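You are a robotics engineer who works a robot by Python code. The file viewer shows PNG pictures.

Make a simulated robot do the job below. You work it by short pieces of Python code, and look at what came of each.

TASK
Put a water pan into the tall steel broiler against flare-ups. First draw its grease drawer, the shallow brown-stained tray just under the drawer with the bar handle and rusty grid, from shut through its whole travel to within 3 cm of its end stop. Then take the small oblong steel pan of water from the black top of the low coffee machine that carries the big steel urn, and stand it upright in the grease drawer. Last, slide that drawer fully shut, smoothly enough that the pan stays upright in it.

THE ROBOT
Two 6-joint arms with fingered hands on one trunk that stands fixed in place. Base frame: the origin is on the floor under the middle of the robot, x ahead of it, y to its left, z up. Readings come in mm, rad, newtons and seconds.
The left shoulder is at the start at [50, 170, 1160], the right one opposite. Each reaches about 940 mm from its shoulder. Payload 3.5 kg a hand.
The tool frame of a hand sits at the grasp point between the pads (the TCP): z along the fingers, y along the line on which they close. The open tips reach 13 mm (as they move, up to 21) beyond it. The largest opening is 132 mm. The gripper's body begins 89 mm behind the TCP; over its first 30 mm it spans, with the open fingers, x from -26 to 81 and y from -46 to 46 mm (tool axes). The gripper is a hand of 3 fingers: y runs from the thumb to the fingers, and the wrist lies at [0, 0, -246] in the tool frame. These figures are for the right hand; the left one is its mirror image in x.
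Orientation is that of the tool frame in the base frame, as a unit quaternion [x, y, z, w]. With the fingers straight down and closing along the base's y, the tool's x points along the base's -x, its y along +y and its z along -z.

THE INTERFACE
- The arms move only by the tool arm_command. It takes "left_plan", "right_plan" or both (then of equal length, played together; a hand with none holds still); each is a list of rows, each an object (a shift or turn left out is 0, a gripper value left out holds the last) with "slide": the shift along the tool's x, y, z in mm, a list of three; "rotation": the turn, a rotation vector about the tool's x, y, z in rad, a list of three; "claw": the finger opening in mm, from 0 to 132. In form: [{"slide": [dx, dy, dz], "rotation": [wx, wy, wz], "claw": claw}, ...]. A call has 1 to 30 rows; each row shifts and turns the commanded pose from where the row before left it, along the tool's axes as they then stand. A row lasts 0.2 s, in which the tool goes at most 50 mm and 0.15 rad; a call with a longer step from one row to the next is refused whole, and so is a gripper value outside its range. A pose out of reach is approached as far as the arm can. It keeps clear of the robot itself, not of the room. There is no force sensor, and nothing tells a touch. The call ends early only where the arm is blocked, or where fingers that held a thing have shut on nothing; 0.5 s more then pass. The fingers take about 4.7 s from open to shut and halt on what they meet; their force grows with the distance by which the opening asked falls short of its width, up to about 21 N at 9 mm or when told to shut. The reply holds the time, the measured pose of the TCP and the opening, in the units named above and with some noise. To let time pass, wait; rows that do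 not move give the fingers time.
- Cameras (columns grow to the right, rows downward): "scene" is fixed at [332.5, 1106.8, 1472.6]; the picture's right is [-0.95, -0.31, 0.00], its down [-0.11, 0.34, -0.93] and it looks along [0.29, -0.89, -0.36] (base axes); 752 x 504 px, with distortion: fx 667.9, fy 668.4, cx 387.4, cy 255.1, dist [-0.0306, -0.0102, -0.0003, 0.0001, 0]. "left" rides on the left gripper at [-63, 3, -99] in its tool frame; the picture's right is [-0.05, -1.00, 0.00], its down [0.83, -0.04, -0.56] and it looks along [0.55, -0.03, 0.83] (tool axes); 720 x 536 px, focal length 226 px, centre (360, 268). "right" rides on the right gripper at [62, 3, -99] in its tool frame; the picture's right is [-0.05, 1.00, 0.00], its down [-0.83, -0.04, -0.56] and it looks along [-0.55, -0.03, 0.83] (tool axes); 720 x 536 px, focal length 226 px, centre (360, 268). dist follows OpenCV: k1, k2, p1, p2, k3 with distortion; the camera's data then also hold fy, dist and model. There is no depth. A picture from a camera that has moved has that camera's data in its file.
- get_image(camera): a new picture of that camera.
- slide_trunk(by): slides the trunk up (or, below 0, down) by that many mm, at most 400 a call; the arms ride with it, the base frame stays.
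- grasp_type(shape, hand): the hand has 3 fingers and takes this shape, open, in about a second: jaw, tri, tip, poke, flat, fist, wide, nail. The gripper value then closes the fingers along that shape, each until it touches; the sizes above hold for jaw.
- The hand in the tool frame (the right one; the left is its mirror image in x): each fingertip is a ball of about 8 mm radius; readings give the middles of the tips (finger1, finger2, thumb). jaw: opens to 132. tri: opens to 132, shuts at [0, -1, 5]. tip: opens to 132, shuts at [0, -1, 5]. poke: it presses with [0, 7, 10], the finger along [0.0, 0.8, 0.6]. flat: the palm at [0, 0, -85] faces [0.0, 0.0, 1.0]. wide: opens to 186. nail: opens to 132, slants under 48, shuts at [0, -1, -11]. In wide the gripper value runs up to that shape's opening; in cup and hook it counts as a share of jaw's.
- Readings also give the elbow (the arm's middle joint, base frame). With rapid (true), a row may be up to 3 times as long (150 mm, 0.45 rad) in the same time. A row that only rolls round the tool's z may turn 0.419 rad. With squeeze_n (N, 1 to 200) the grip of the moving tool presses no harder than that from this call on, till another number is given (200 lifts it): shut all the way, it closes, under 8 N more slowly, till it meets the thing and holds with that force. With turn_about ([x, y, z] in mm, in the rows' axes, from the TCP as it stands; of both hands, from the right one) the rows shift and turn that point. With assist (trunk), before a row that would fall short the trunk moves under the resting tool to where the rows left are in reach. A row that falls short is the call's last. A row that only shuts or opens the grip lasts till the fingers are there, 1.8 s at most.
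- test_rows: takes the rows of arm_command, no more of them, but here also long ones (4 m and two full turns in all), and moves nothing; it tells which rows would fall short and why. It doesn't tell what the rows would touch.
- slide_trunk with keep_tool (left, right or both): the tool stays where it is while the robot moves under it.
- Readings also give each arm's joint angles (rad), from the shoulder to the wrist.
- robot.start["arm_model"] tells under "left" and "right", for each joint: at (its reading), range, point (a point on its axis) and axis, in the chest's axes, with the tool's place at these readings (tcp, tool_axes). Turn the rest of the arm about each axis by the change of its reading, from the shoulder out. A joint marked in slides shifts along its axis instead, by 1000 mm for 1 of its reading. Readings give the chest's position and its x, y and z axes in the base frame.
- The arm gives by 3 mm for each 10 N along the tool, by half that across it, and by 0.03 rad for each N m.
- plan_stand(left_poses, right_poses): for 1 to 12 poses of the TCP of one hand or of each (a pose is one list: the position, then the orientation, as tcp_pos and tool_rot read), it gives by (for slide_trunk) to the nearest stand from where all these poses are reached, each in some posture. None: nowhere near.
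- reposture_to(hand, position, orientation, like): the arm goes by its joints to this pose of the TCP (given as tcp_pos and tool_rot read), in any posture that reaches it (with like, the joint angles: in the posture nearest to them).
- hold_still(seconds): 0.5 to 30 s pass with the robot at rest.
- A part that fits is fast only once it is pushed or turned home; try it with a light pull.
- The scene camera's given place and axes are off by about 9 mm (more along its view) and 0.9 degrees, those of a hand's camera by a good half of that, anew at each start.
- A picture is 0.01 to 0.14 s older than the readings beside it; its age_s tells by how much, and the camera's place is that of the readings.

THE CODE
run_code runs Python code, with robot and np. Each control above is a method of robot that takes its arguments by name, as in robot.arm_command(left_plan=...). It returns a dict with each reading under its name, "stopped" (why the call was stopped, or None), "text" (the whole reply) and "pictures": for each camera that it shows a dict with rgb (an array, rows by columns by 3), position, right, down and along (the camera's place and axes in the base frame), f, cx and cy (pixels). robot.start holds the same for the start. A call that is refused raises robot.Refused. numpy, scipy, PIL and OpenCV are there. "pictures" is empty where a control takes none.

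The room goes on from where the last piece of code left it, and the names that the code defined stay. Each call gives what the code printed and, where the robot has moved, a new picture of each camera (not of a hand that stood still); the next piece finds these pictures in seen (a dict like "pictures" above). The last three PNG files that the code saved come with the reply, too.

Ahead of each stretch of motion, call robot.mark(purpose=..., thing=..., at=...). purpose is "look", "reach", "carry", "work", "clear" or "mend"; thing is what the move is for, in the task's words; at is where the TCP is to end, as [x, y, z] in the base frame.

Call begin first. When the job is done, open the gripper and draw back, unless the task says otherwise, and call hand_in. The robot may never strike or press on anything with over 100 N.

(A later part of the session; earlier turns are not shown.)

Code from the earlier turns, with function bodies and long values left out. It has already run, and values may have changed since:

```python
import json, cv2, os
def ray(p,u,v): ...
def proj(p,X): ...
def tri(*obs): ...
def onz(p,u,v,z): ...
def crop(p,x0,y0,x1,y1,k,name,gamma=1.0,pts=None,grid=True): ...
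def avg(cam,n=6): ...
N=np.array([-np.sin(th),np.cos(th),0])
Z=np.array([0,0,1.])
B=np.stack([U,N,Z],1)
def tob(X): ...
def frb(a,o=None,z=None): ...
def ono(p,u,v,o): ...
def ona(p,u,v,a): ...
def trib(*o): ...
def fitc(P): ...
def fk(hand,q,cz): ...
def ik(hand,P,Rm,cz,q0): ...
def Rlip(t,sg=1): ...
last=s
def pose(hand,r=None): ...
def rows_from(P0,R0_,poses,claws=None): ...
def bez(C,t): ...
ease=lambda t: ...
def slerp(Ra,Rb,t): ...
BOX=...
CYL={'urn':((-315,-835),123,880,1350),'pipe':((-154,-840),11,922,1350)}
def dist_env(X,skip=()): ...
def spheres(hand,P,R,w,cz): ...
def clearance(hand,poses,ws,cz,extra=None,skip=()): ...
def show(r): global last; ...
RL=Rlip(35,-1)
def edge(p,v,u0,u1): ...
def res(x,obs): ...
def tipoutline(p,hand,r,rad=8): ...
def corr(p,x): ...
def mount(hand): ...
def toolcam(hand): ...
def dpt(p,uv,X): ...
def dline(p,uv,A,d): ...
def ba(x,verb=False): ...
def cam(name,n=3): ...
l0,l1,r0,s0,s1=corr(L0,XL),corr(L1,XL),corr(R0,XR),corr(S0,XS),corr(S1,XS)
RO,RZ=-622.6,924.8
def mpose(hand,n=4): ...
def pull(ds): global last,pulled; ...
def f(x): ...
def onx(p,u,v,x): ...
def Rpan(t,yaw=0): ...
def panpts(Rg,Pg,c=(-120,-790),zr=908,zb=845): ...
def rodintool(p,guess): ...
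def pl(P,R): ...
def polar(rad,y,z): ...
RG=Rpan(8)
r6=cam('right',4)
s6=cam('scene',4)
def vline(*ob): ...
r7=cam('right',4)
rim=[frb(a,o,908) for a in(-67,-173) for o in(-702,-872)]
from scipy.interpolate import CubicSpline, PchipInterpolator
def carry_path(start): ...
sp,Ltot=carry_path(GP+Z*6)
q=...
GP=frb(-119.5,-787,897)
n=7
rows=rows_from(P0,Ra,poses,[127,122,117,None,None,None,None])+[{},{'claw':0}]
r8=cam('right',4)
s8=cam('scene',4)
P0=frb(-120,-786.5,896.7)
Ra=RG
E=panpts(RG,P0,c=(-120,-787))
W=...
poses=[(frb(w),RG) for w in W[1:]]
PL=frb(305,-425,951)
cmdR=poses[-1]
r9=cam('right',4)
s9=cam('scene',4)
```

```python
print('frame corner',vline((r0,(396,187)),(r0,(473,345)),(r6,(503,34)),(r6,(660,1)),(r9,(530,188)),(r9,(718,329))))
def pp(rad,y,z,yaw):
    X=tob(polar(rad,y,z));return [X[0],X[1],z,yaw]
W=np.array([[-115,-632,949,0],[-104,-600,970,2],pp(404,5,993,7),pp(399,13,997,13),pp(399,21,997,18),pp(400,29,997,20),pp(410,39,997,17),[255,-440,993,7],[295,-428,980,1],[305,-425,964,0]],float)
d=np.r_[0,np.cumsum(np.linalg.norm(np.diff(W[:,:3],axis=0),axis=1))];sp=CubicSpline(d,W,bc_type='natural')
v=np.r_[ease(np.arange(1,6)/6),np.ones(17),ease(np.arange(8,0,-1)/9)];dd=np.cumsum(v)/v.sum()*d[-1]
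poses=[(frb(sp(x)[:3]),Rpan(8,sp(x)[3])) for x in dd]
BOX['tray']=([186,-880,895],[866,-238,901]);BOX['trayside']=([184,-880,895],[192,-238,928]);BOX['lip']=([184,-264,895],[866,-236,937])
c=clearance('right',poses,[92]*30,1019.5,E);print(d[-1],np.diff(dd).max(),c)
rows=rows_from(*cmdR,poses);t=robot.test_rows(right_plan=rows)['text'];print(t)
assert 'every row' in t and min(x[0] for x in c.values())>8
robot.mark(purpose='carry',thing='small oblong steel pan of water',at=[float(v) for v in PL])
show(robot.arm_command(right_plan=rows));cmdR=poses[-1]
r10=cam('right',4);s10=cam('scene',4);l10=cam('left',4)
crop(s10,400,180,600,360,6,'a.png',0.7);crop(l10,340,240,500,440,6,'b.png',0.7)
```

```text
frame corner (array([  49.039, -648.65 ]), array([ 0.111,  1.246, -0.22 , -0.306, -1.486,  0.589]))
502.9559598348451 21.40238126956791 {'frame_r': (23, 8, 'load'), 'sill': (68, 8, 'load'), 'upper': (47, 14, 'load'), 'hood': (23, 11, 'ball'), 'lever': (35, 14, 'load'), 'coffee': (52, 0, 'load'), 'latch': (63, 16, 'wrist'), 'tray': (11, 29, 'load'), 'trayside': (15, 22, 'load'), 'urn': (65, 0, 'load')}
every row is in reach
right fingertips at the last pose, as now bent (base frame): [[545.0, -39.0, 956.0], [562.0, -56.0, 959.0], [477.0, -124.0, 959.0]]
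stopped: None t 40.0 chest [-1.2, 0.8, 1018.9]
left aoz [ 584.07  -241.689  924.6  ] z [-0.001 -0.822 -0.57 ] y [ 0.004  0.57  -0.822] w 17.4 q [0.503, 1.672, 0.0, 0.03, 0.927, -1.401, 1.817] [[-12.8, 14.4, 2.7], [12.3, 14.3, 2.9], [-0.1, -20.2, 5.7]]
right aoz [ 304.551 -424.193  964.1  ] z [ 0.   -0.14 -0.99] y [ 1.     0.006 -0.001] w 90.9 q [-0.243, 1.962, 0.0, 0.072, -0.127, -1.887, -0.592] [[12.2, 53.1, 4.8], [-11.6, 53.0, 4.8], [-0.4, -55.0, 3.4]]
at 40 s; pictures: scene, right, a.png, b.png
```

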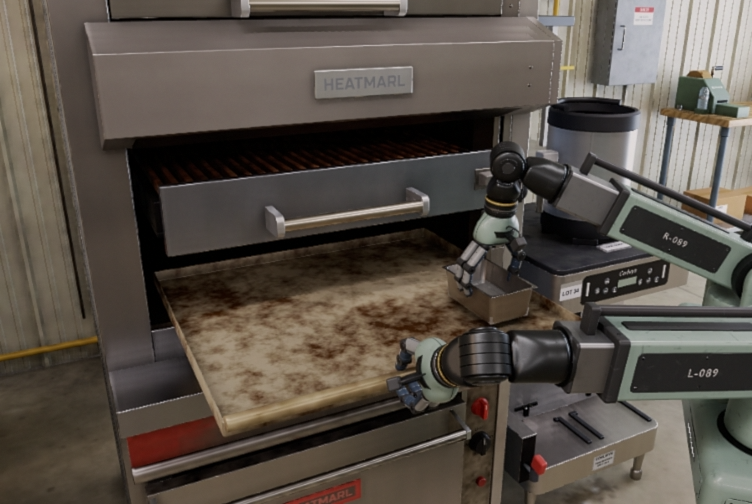

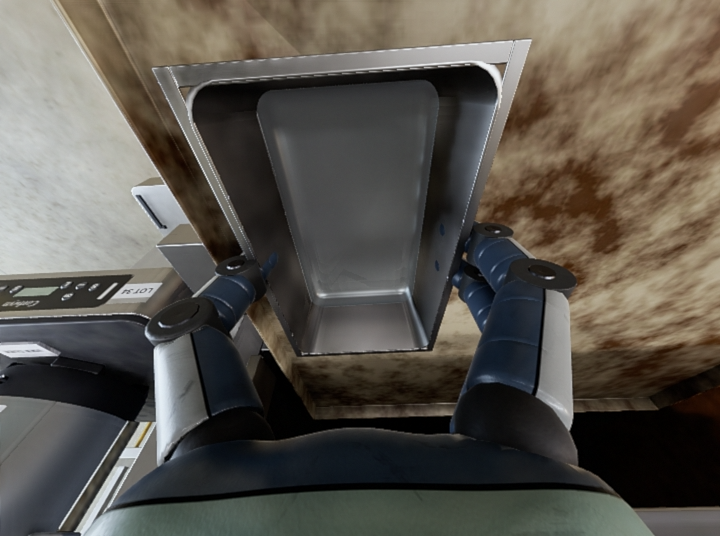

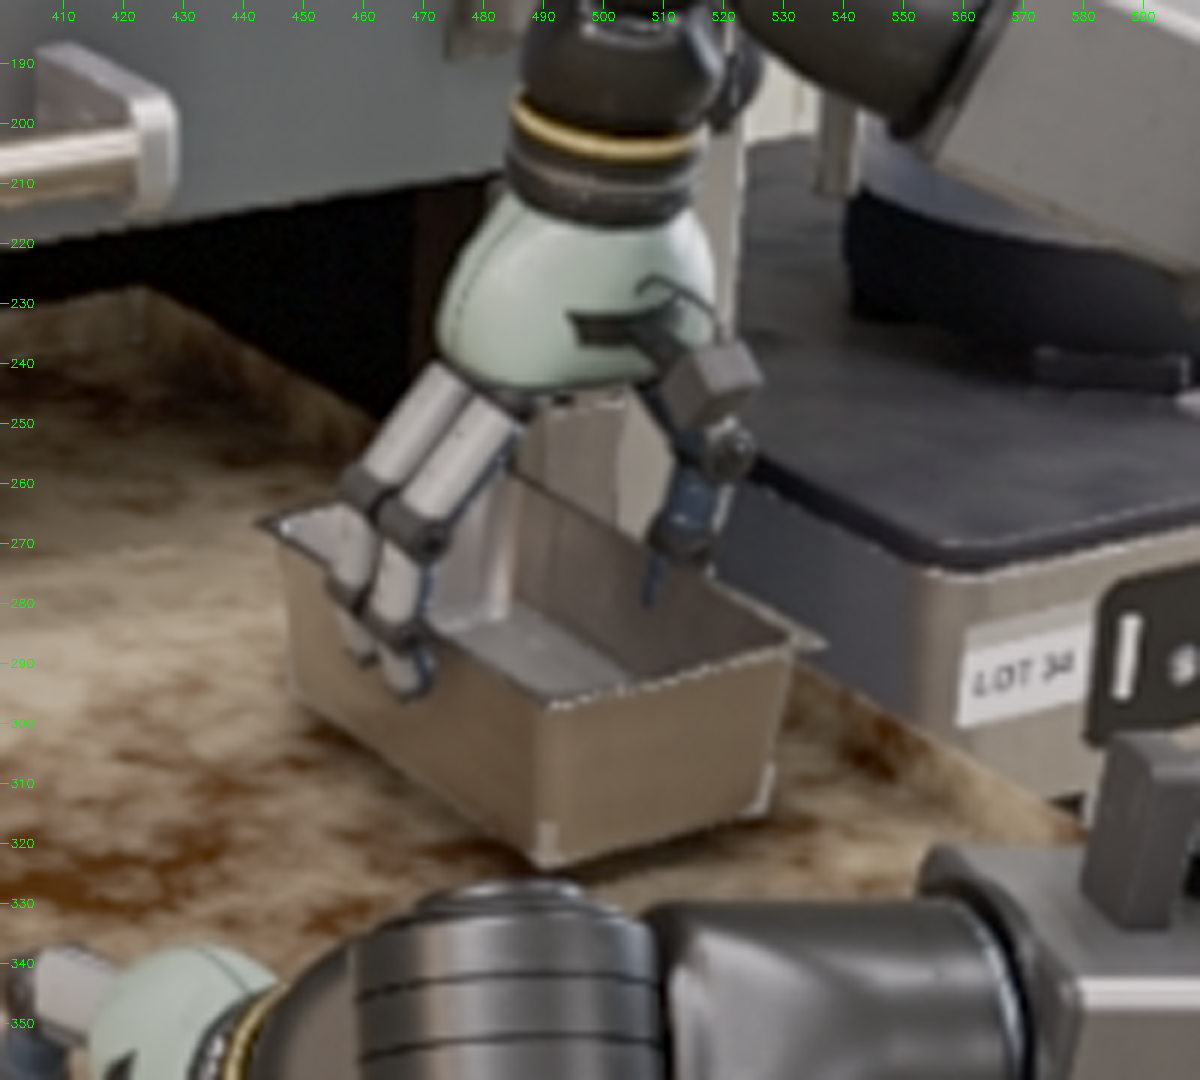

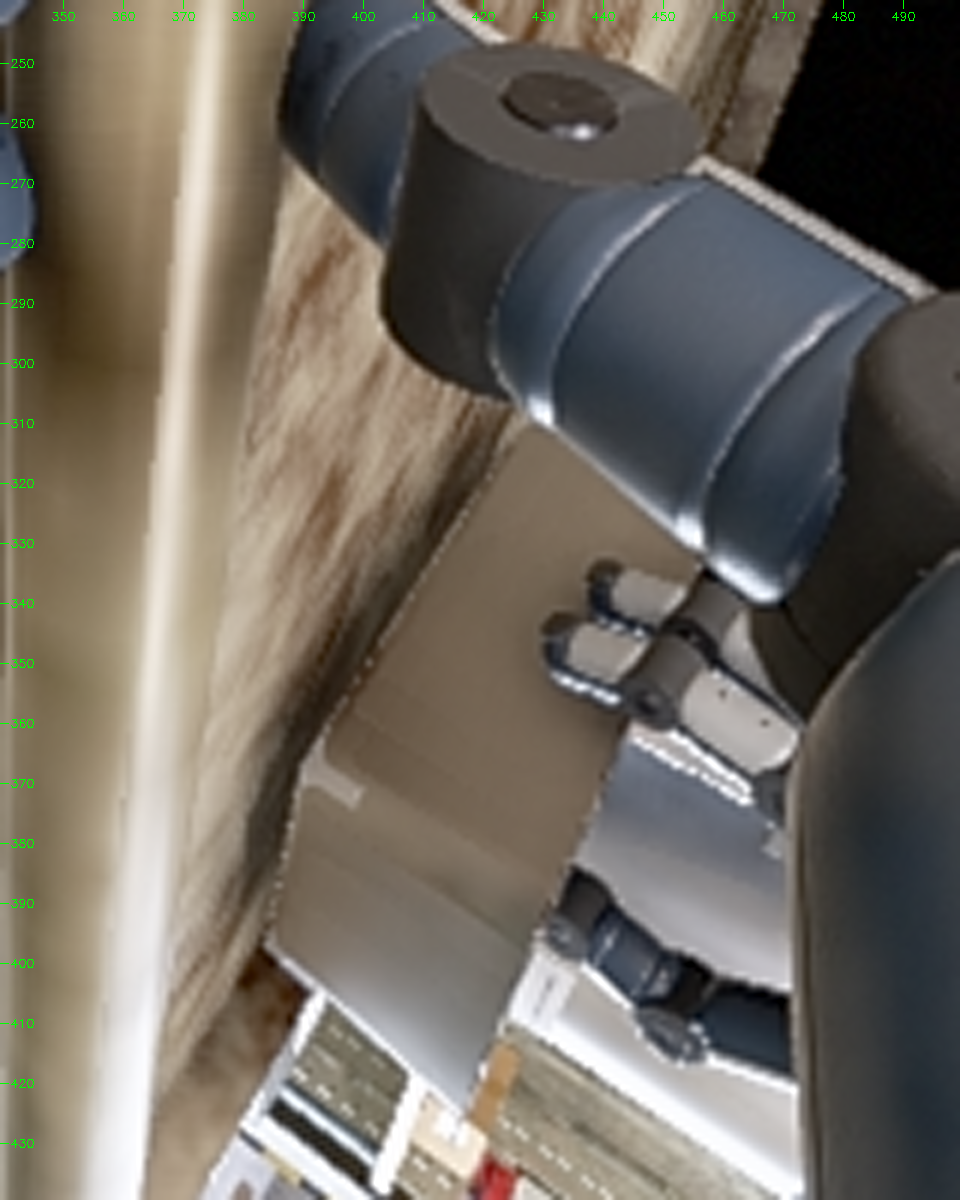

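```python
from scipy.ndimage import map_coordinates, gaussian_filter
def patch(p,a0,a1,o0,o1,z):
    A,O=np.meshgrid(np.arange(a0,a1,1.5),np.arange(o0,o1,1.5));X=np.stack([A.ravel(),O.ravel(),np.full(A.size,z)],1)@B.T
    uv=proj(p,X);g=map_coordinates(p['rgb'].mean(2),[uv[:,1],uv[:,0]],order=1).reshape(A.shape);g=gaussian_filter(g,1.5)-gaussian_filter(g,10);return (g-g.mean())/g.std()
for pa,pb,nm in((r10,s10,'r-s'),(r10,l10,'r-l'),(s10,l10,'s-l')):
    sc=[(round(float((patch(pa,440,560,-430,-365,z)*patch(pb,440,560,-430,-365,z)).mean()),2),z) for z in range(885,916)];print(nm,sorted(sc)[-3:])
print('pan bottom corner',trib((s10,490.5,324),(l10,390,367)),'rim',trib((s10,491,297.5),(r10,532,39)),trib((s10,537.5,286.5),(r10,151,67)),trib((s10,442,267),(r10,431,350)))
```

```text
r-s [(0.12, 888), (0.13, 889), (0.13, 890)]
r-l [(0.14, 902), (0.15, 903), (0.15, 904)]
s-l [(0.34, 902), (0.34, 904), (0.35, 903)]
pan bottom corner (array([ 346.376, -352.757,  914.283]), [0.1, 0.1]) rim (array([ 355.964, -342.227,  973.814]), [0.7, 0.7]) (array([ 251.56 , -342.267,  975.102]), [0.0, 0.0]) (array([ 356.266, -511.609,  972.179]), [0.4, 0.4])
at 40 s; pictures: none, as the robot has not moved
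```

```python
robot.mark(purpose='carry',thing='small oblong steel pan of water',at=[float(v) for v in frb(305,-425,950.5)])
poses=[(frb(305,-425,z),RG) for z in(961.5,957.5,954,951.7,950.5)]
show(robot.arm_command(right_plan=rows_from(*cmdR,poses)));cmdR=poses[-1]
r11=cam('right',4);s11=cam('scene',4);l11=cam('left',4)
crop(s11,400,180,600,360,6,'a.png',0.7);crop(l11,340,240,500,440,6,'b.png',0.7)
def shift(pa,pb,u,v,h=12):
    A=pa['rgb'][v-h:v+h,u-h:u+h].astype(np.float32);Bq=pb['rgb'][v-h-10:v+h+10,u-h-10:u+h+10].astype(np.float32)
    A=cv2.resize(A,None,fx=5,fy=5);Bq=cv2.resize(Bq,None,fx=5,fy=5);m=cv2.matchTemplate(Bq,A,cv2.TM_CCOEFF_NORMED);_,c,_,l=cv2.minMaxLoc(m);return l[0]/5-10,l[1]/5-10,round(c,2)
print([shift(r10,r11,*uv) for uv in[(195,88),(492,70),(312,350),(420,345)]],shift(l10,l11,398,370,7))
```

```text
stopped: None t 41.1 chest [-1.3, 0.8, 1019.0]
left aoz [ 584.07  -241.689  924.7  ] z [-0.001 -0.822 -0.57 ] y [ 0.004  0.57  -0.822] w 17.4 q [0.503, 1.672, 0.0, 0.03, 0.927, -1.401, 1.817] [[-12.8, 14.4, 2.7], [12.3, 14.3, 2.9], [-0.1, -20.2, 5.7]]
right aoz [ 305.117 -425.183  950.3  ] z [ 0.   -0.14 -0.99] y [ 1.     0.006 -0.001] w 90.8 q [-0.243, 1.939, 0.0, 0.068, -0.127, -1.864, -0.588] [[12.2, 53.1, 4.8], [-11.6, 53.0, 4.8], [-0.4, -55.0, 3.4]]
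[(0.0, 0.0, 0.99), (-0.1999999999999993, -0.1999999999999993, 1.0), (0.1999999999999993, 0.1999999999999993, 0.83), (0.1999999999999993, 0.5999999999999996, 0.94)] (-6.6, -4.4, 0.89)
at 41 s; pictures: scene, right, a.png, b.png
```

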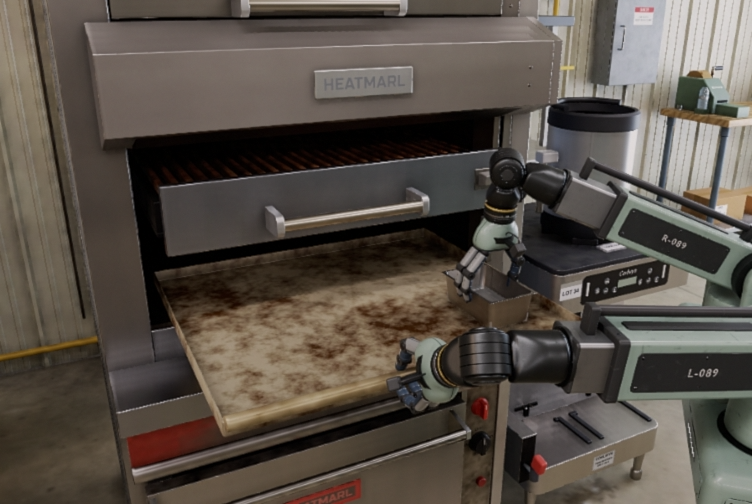

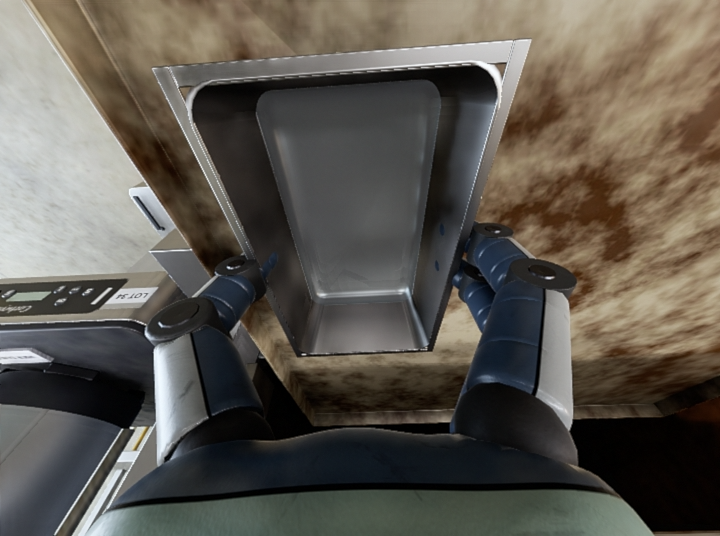

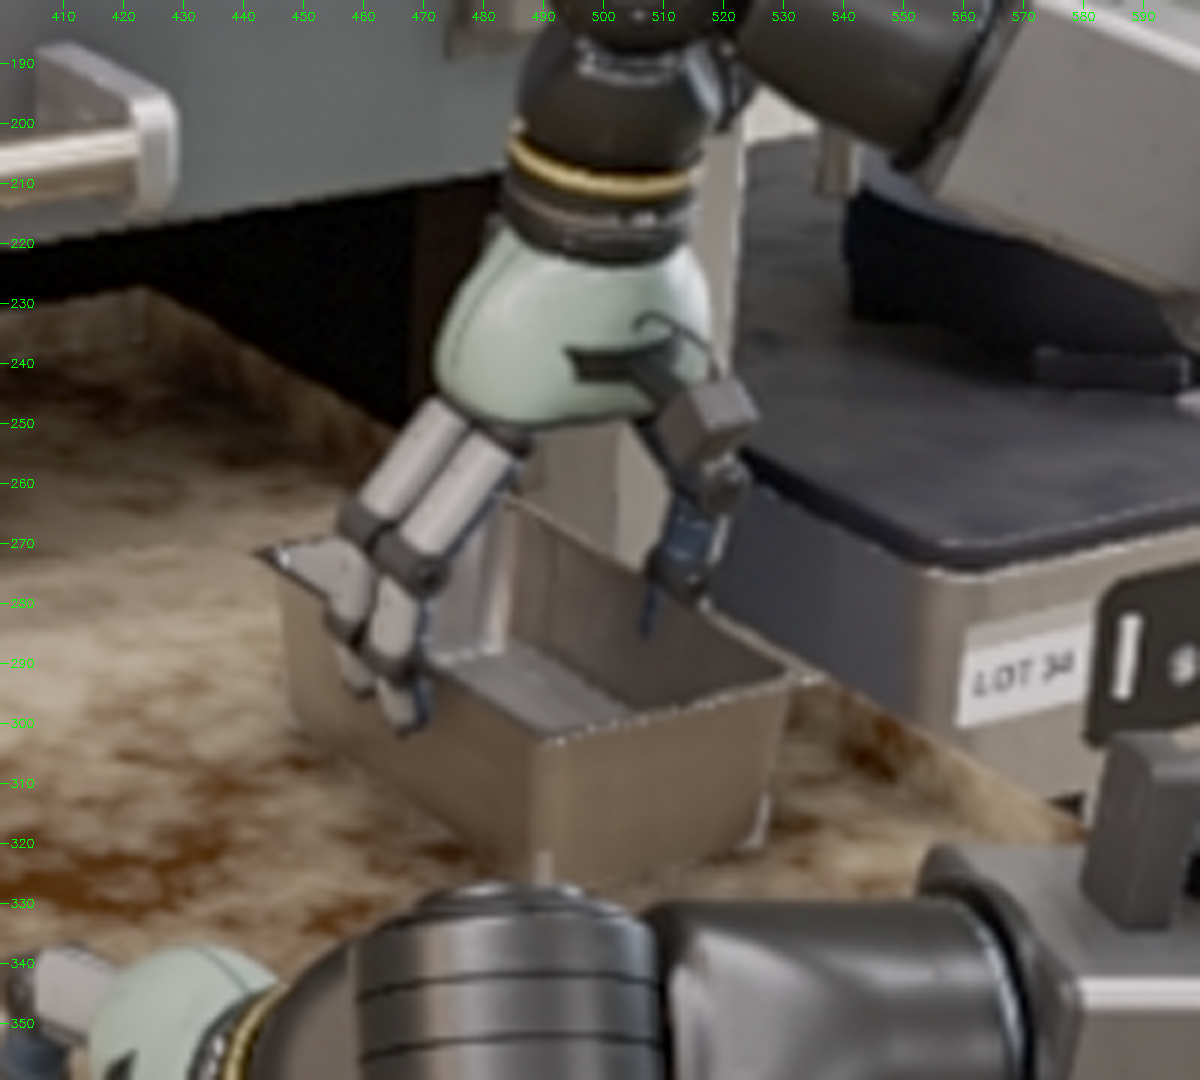

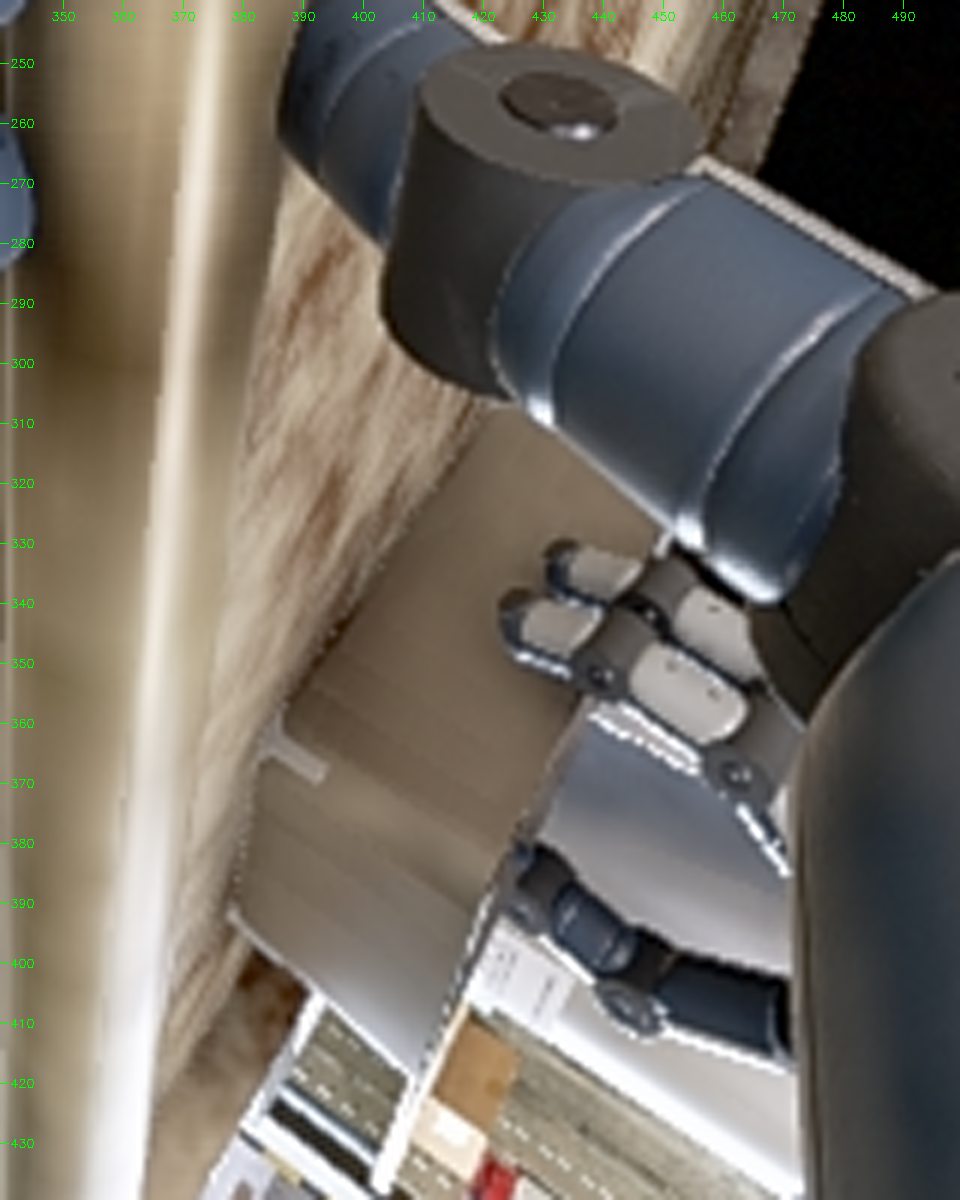

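```python
Pc=frb(255,-435,1030)
poses=[(frb(305,-425,949.8),RG),(frb(305,-425,949.8),RG)]
n=7
for i in range(n):
    t=ease((i+1)/n);poses.append((bez([frb(305,-425,949.8),frb(305,-425,1000),frb(300,-426,1025),Pc],t),Rpan(8+8*t*t,12*t**3)))
rows=rows_from(*cmdR,poses);rows[1]={'claw':128}
t=robot.test_rows(right_plan=rows)['text'];print(t,clearance('right',poses,[128]*9,1019.5))
assert 'every row' in t
robot.mark(purpose='clear',thing='small oblong steel pan of water',at=[float(v) for v in Pc])
show(robot.arm_command(right_plan=rows));cmdR=poses[-1]
r12=cam('right',4);s12=cam('scene',4);l12=cam('left',6)
crop(r12,0,0,720,536,2,'a.png',0.45);crop(l12,0,0,720,536,2,'b.png',0.4)
```

```text
every row is in reach
right fingertips at the last pose, as now bent (base frame): [[508.0, -77.0, 1020.0], [527.0, -89.0, 1027.0], [458.0, -173.0, 1025.0]] {'tray': (30, 1, 'fing'), 'trayside': (34, 1, 'thumb')}
stopped: None t 44.1 chest [-1.4, 0.8, 1018.9]
left aoz [ 584.07  -241.689  924.5  ] z [-0.002 -0.821 -0.571] y [ 0.002  0.571 -0.821] w 17.7 q [0.503, 1.672, 0.0, 0.03, 0.927, -1.401, 1.817] [[-12.2, 12.8, 2.9], [12.3, 14.3, 2.9], [-0.1, -20.2, 5.7]]
right aoz [ 254.276 -433.739 1030.   ] z [ 0.056 -0.269 -0.961] y [ 0.978  0.209 -0.001] w 128.9 q [-0.209, 2.136, 0.0, 0.04, -0.211, -1.929, -0.88] [[11.8, 73.4, 5.6], [-12.0, 72.2, 6.3], [0.2, -73.1, 4.0]]
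at 44 s; pictures: scene, right, a.png, b.png
```

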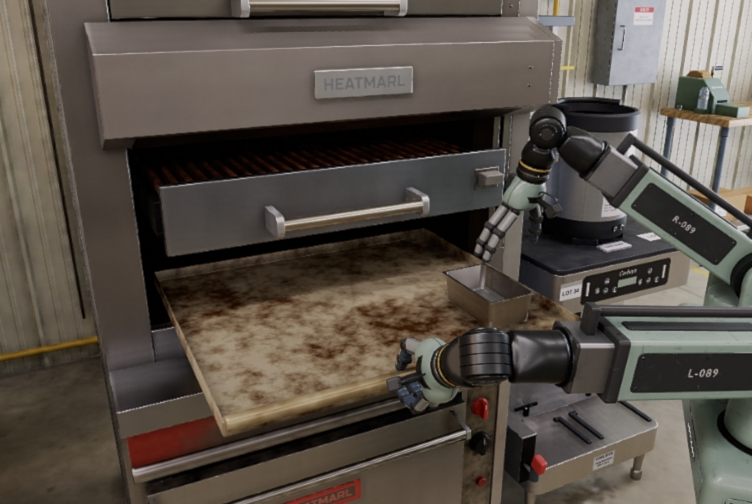

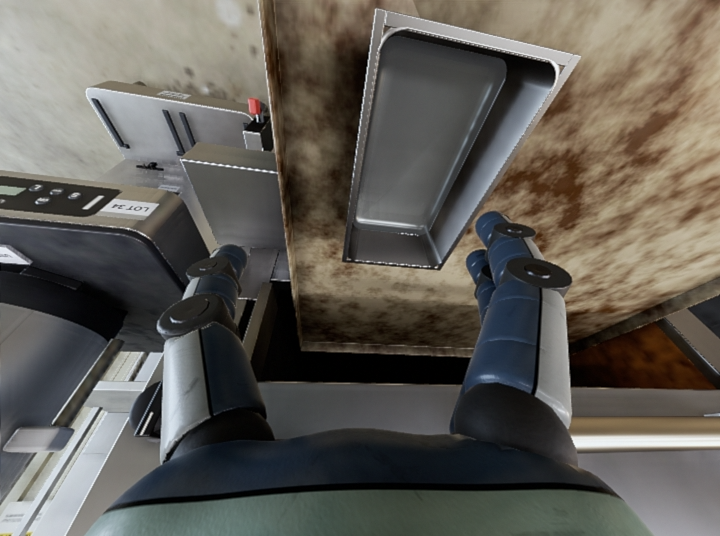

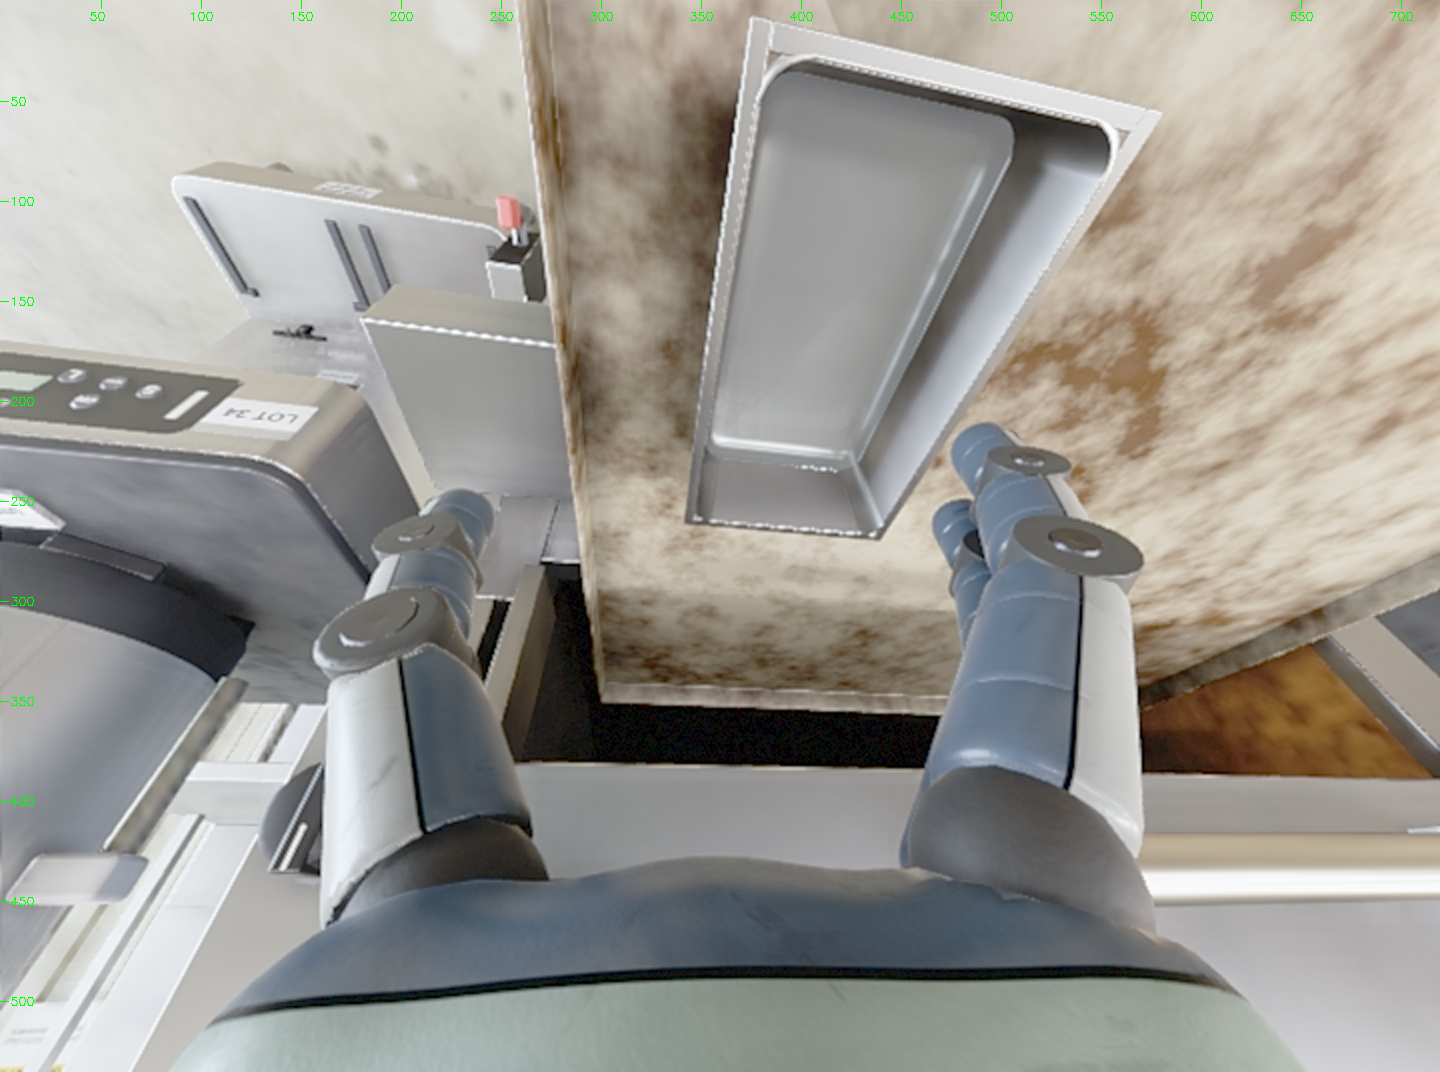

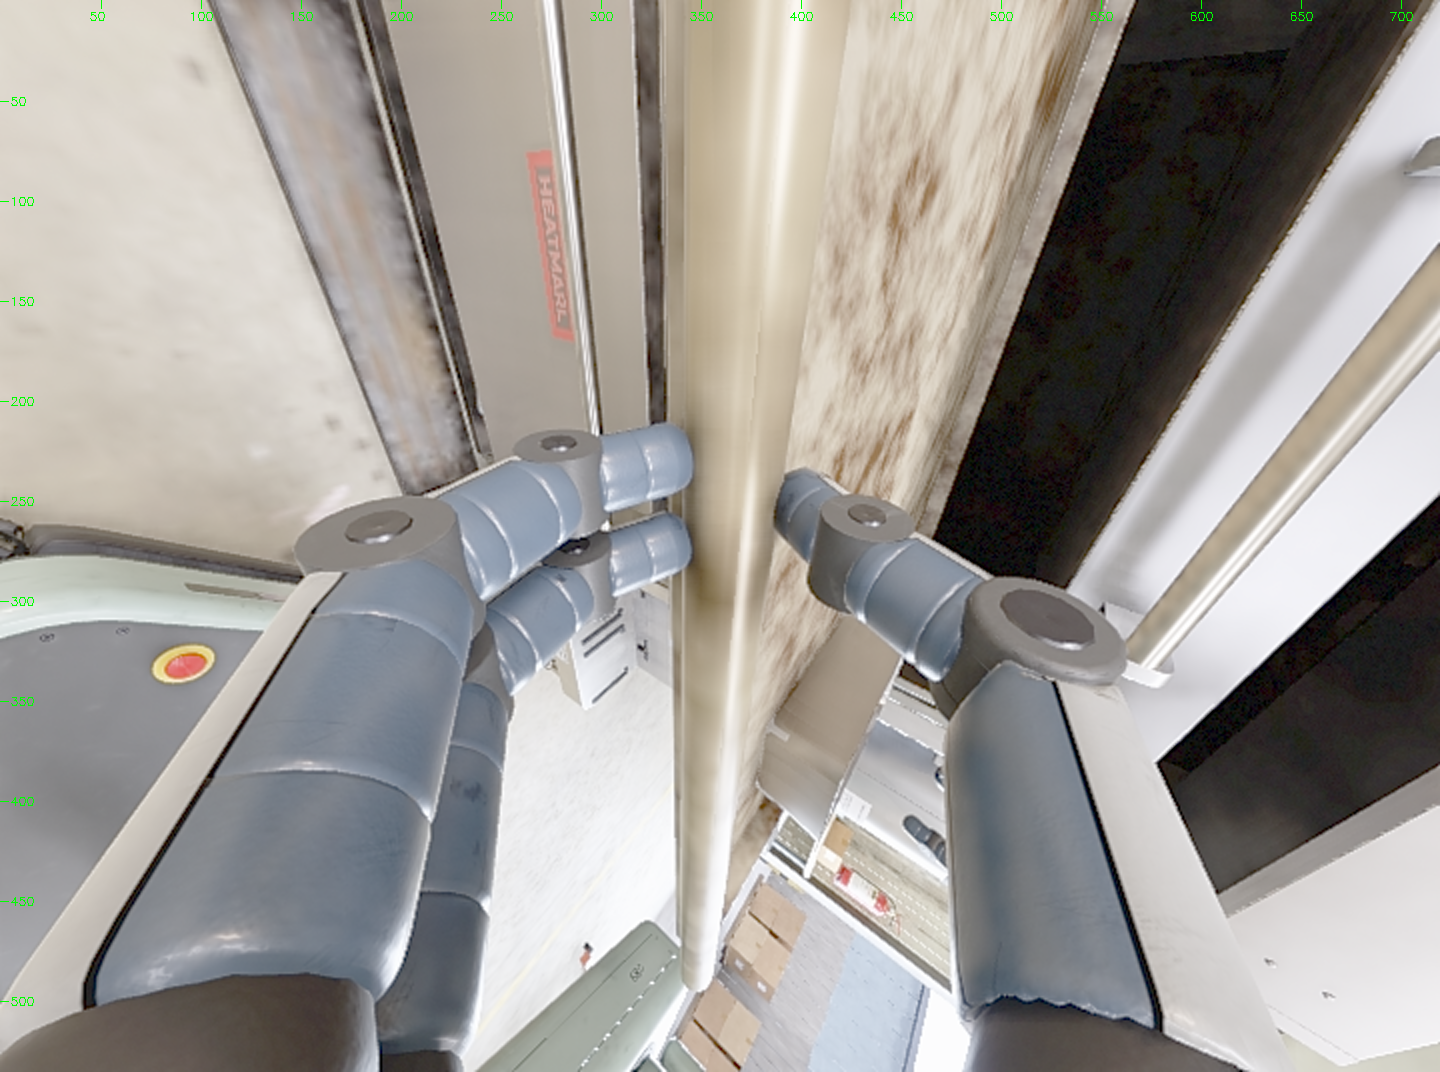

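```python
v=np.r_[ease(np.arange(1,6)/6),np.ones(14),ease(np.arange(11,0,-1)/12)*0.95+0.05];v=v/v.sum()*376;print(v)
rows=[{'slide':[float(x) for x in RL.T@(-N*d)]} for d in v]
t=robot.test_rows(left_plan=rows)['text'];print(t)
PLs=pose('left')[0];print(clearance('left',[(PLs-N*d,RL) for d in np.cumsum(v)],[18]*30,1019.5,skip=('tray','lip','trayside')))
assert 'every row' in t
robot.mark(purpose='work',thing='grease drawer',at=[float(x) for x in PLs-N*376])
show(robot.arm_command(left_plan=rows))
s13=cam('scene',6);l13=cam('left',3);r13=cam('right',3)
print('lip shift vs start (px)',shift(s0,s13,182,316,9),shift(s0,s13,230,308,7))
print(proj(s0,[frb(864,RO,RZ),frb(864,RO+5,RZ)]))
crop(np.concatenate([s0['rgb'][290:345,140:250],s13['rgb'][290:345,140:250]]),0,0,110,110,9,'a.png',0.7,grid=False);crop(r13,200,200,560,420,3,'b.png',0.5)
```

```text
[ 1.25   4.376  8.44  12.504 15.63  16.88  16.88  16.88  16.88  16.88  16.88  16.88  16.88  16.88  16.88  16.88  16.88  16.88  16.88  16.564 15.692
 14.374 12.722 10.848  8.862  6.876  5.001  3.35   2.032  1.16 ]
every row is in reach
left fingertips at the last pose, as now bent (base frame): [[857.0, -12.0, 911.0], [840.0, -28.0, 910.0], [864.0, -35.0, 936.0]]
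{'sill': (35, 29, 'fing'), 'shelf': (68, 18, 'fing'), 'upper': (41, 29, 'palm'), 'handle': (31, 29, 'wrist')}
stopped: None t 50.4 chest [-1.3, 0.8, 1018.9]
left aoz [ 584.424 -616.244  924.5  ] z [-0.004 -0.819 -0.574] y [ 0.001  0.574 -0.819] w 18.2 q [-0.075, 1.642, 0.0, 0.241, 0.716, -0.958, 2.217] [[-12.1, 14.7, 2.6], [12.3, 14.3, 2.9], [-0.2, -20.1, 5.2]]
right aoz [ 254.771 -433.81  1029.8  ] z [ 0.056 -0.269 -0.961] y [ 0.978  0.209 -0.001] w 128.9 q [-0.211, 2.135, 0.0, 0.042, -0.211, -1.93, -0.878] [[11.8, 73.4, 5.6], [-12.0, 72.2, 6.3], [0.2, -73.1, 4.0]]
lip shift vs start (px) (0.0, 0.0, 1.0) (0.1999999999999993, 0.0, 1.0)
[[175.417 316.952]
 [175.926 318.021]]
at 50 s; pictures: scene, left, a.png, b.png
```

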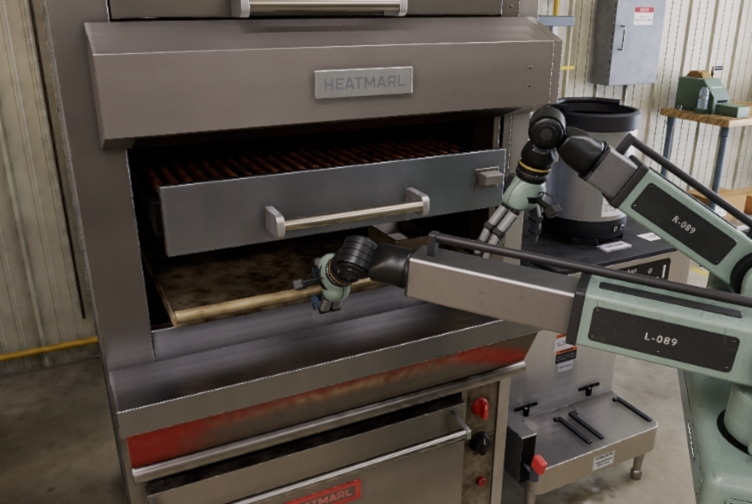

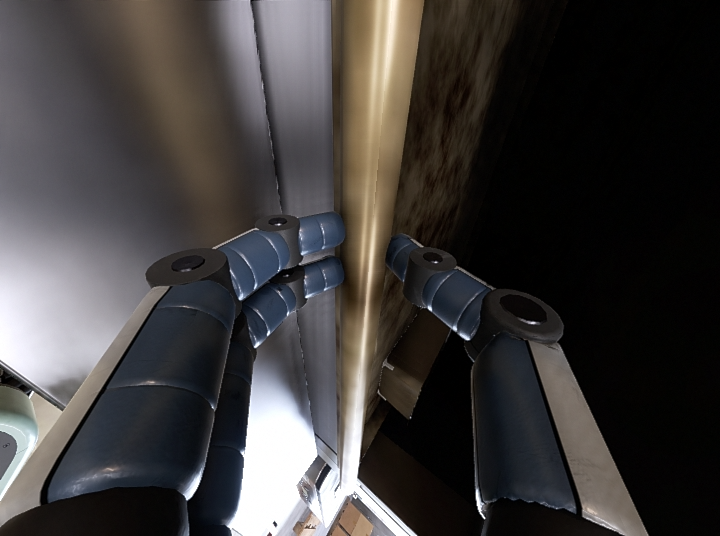

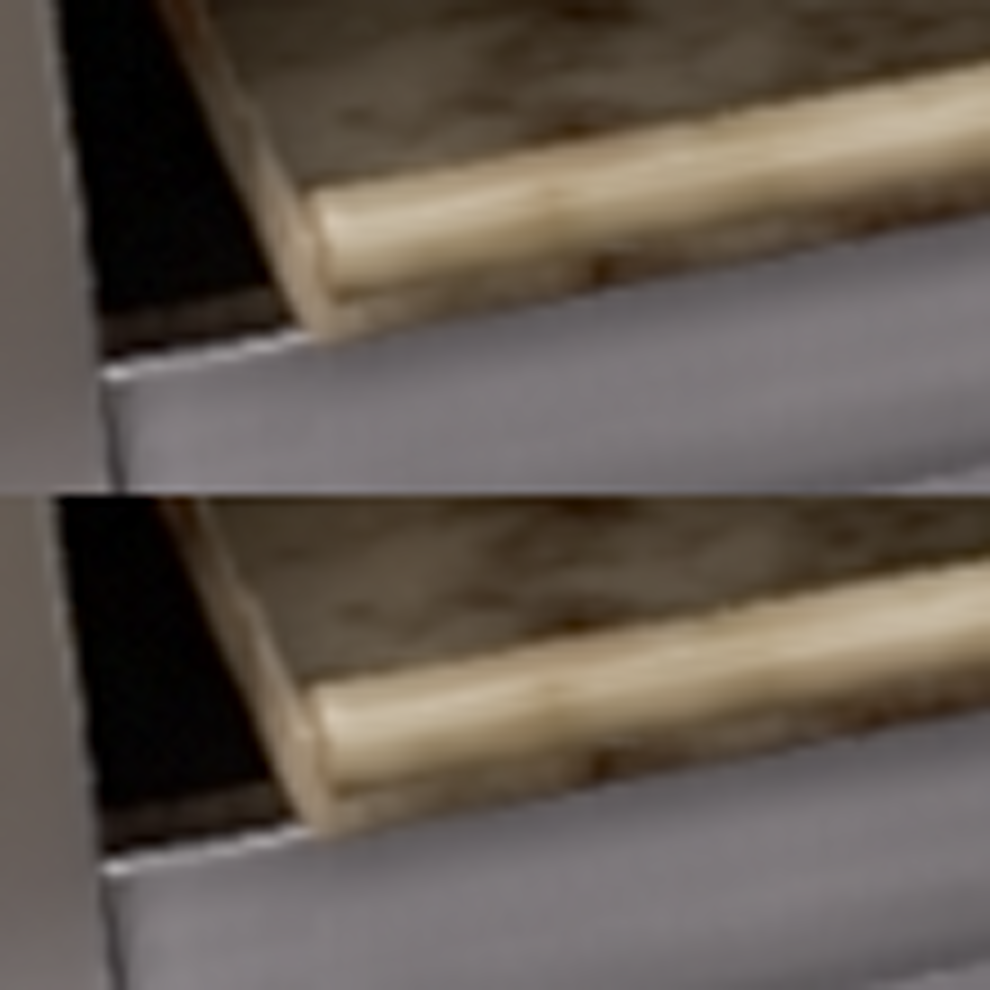

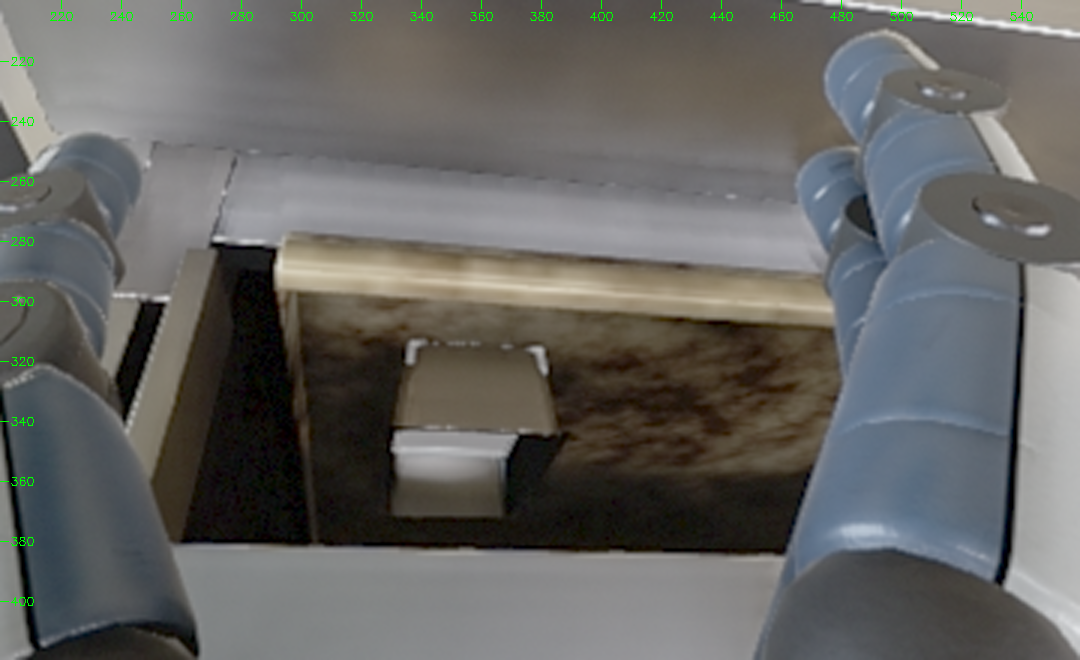

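```python
P0,Ra=pose('left');Pe=frb(585,-450,965);n=11
poses=[(bez([P0,P0-RL[:,2]*40,frb(585,-520,955),Pe],ease((i+1)/n)),RL) for i in range(n)]
ws=[50+5.5*(i+1) for i in range(n)]
c=clearance('left',poses,ws,1019.5,skip=('tray','lip','trayside'));print(c)
rows=[{'claw':50}]+rows_from(P0,RL,poses,ws)
robot.mark(purpose='clear',thing='grease drawer',at=[float(x) for x in Pe])
show(robot.arm_command(left_plan=rows))
s14=cam('scene',6);r14=cam('right',3)
print('lip',shift(s0,s14,182,316,9),'upper drawer',shift(s0,s14,275,220,12),'pan',shift(r13,r14,357,340,25))
print('pan rim',[tob(onz(r14,*uv,961)) for uv in[(328,343.5),(389,344)]])
crop(s14,340,80,700,330,4,'a.png',0.6);crop(r14,0,120,560,480,2,'b.png',0.5)
```

```text
{'sill': (46, 0, 'fing'), 'shelf': (55, 0, 'fing'), 'upper': (38, 3, 'thumb'), 'handle': (29, 3, 'palm')}
stopped: None t 54.2 chest [-1.2, 0.9, 1019.9]
left aoz [ 585.909 -452.548  963.3  ] z [-0.001 -0.821 -0.571] y [ 0.     0.571 -0.821] w 110.9 q [0.124, 1.726, 0.0, 0.133, 0.789, -1.148, 2.115] [[-11.9, 62.5, 6.4], [12.0, 62.9, 5.2], [-0.3, -64.2, 4.2]]
right aoz [ 255.407 -434.588 1030.1  ] z [ 0.054 -0.27  -0.961] y [ 0.978  0.208 -0.003] w 128.9 q [-0.211, 2.135, 0.0, 0.042, -0.211, -1.93, -0.878] [[11.8, 73.4, 5.6], [-12.0, 72.2, 6.3], [0.2, -73.1, 4.0]]
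lip (0.0, 0.0, 1.0) upper drawer (0.0, 0.0, 1.0) pan (-0.40000000000000036, 0.0, 0.99)
pan rim [array([ 249.217, -725.434,  961.   ]), array([ 353.98 , -714.515,  961.   ])]
at 54 s; pictures: scene, left, a.png, b.png
```

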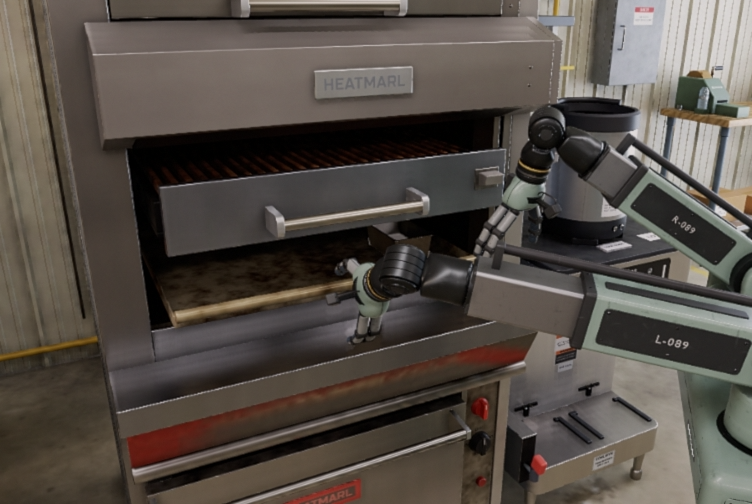

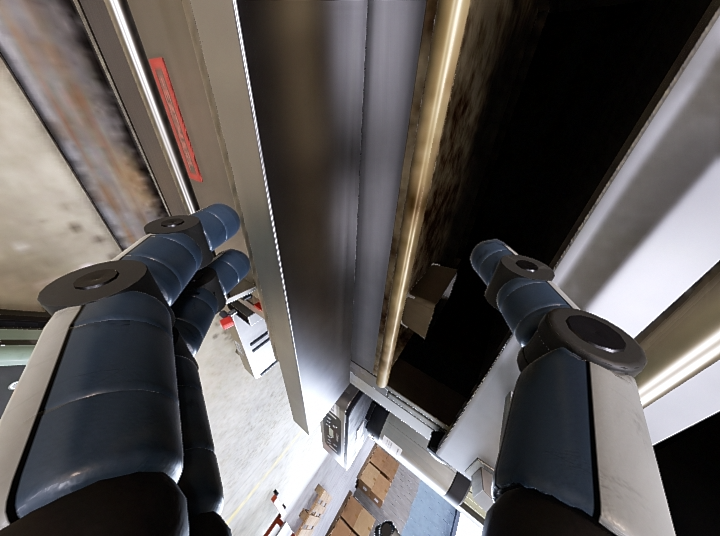

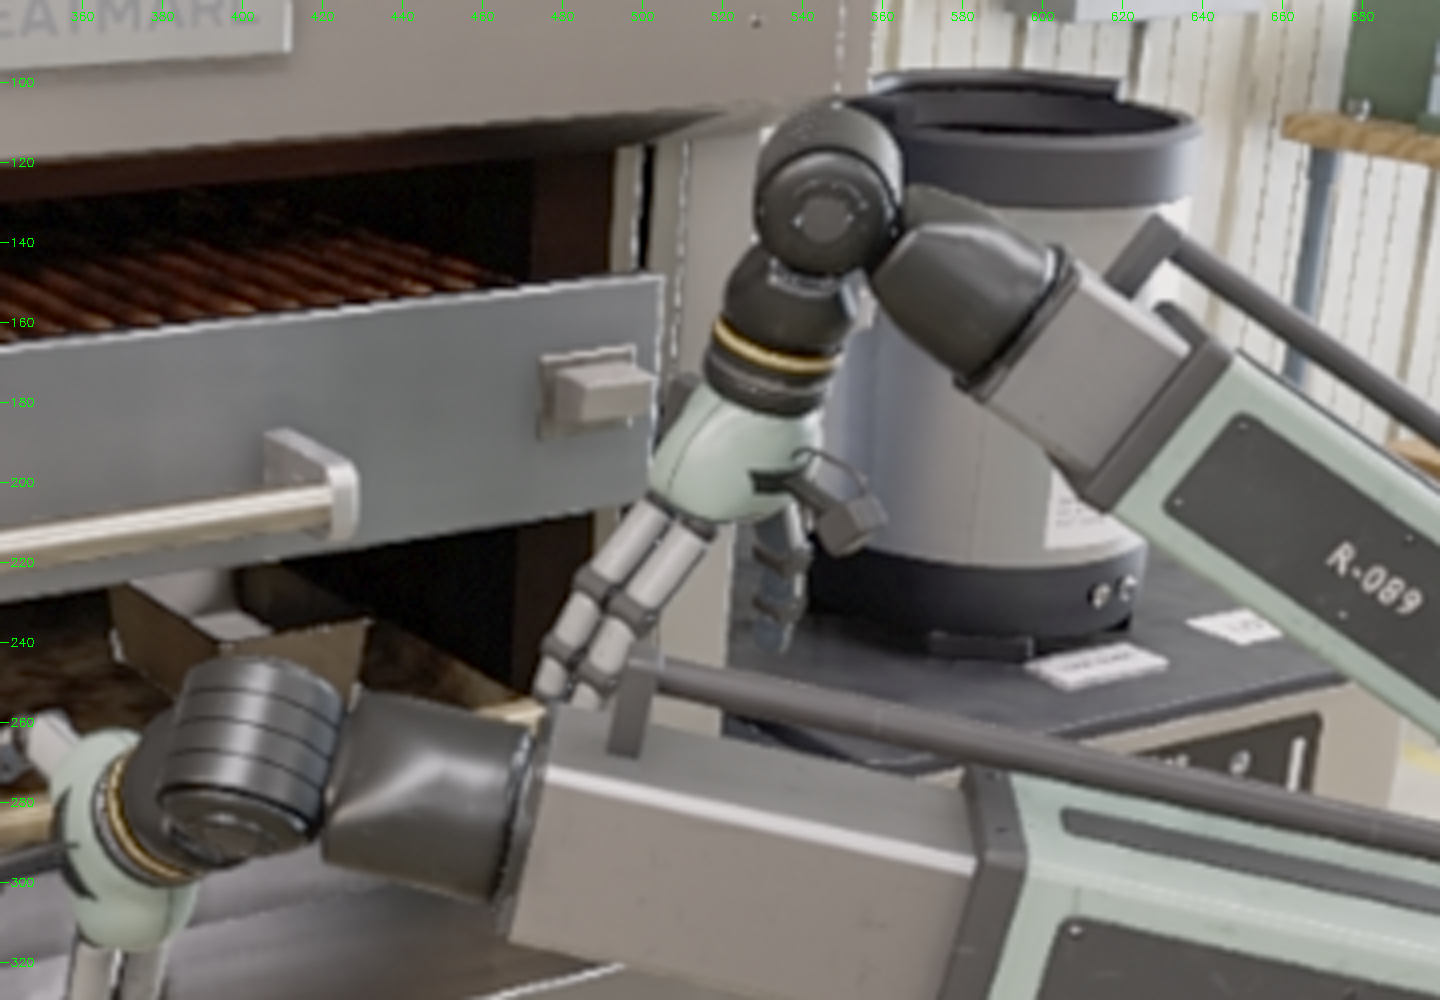

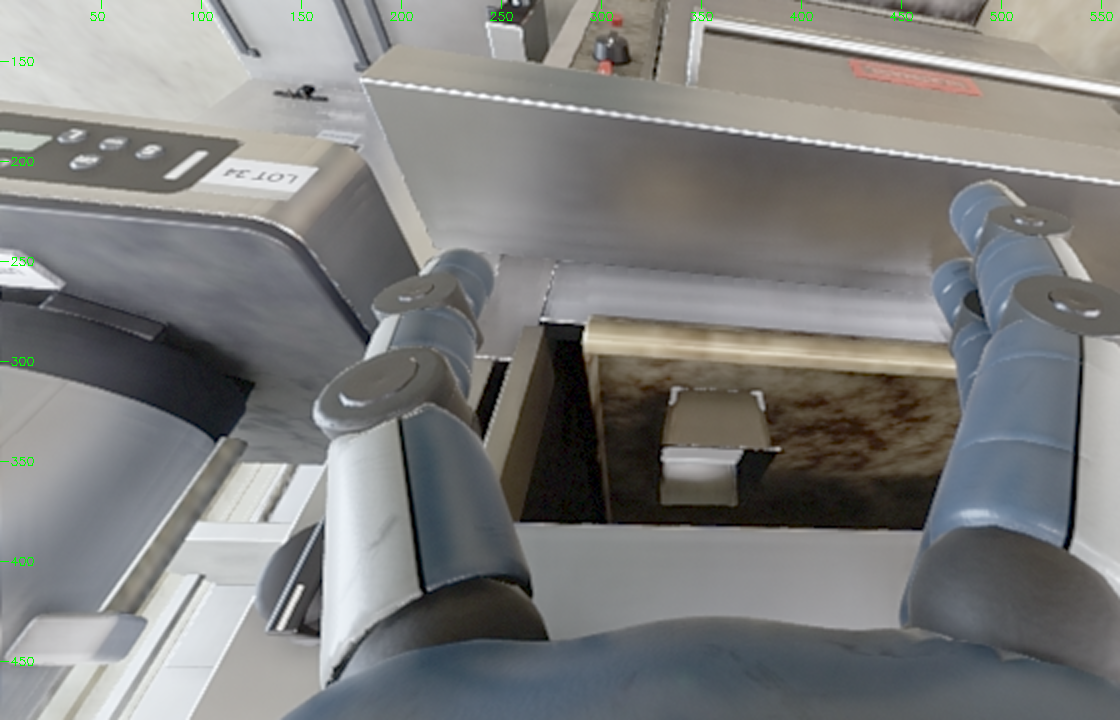

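Request:
hand_in()

```text
Handed in.
```

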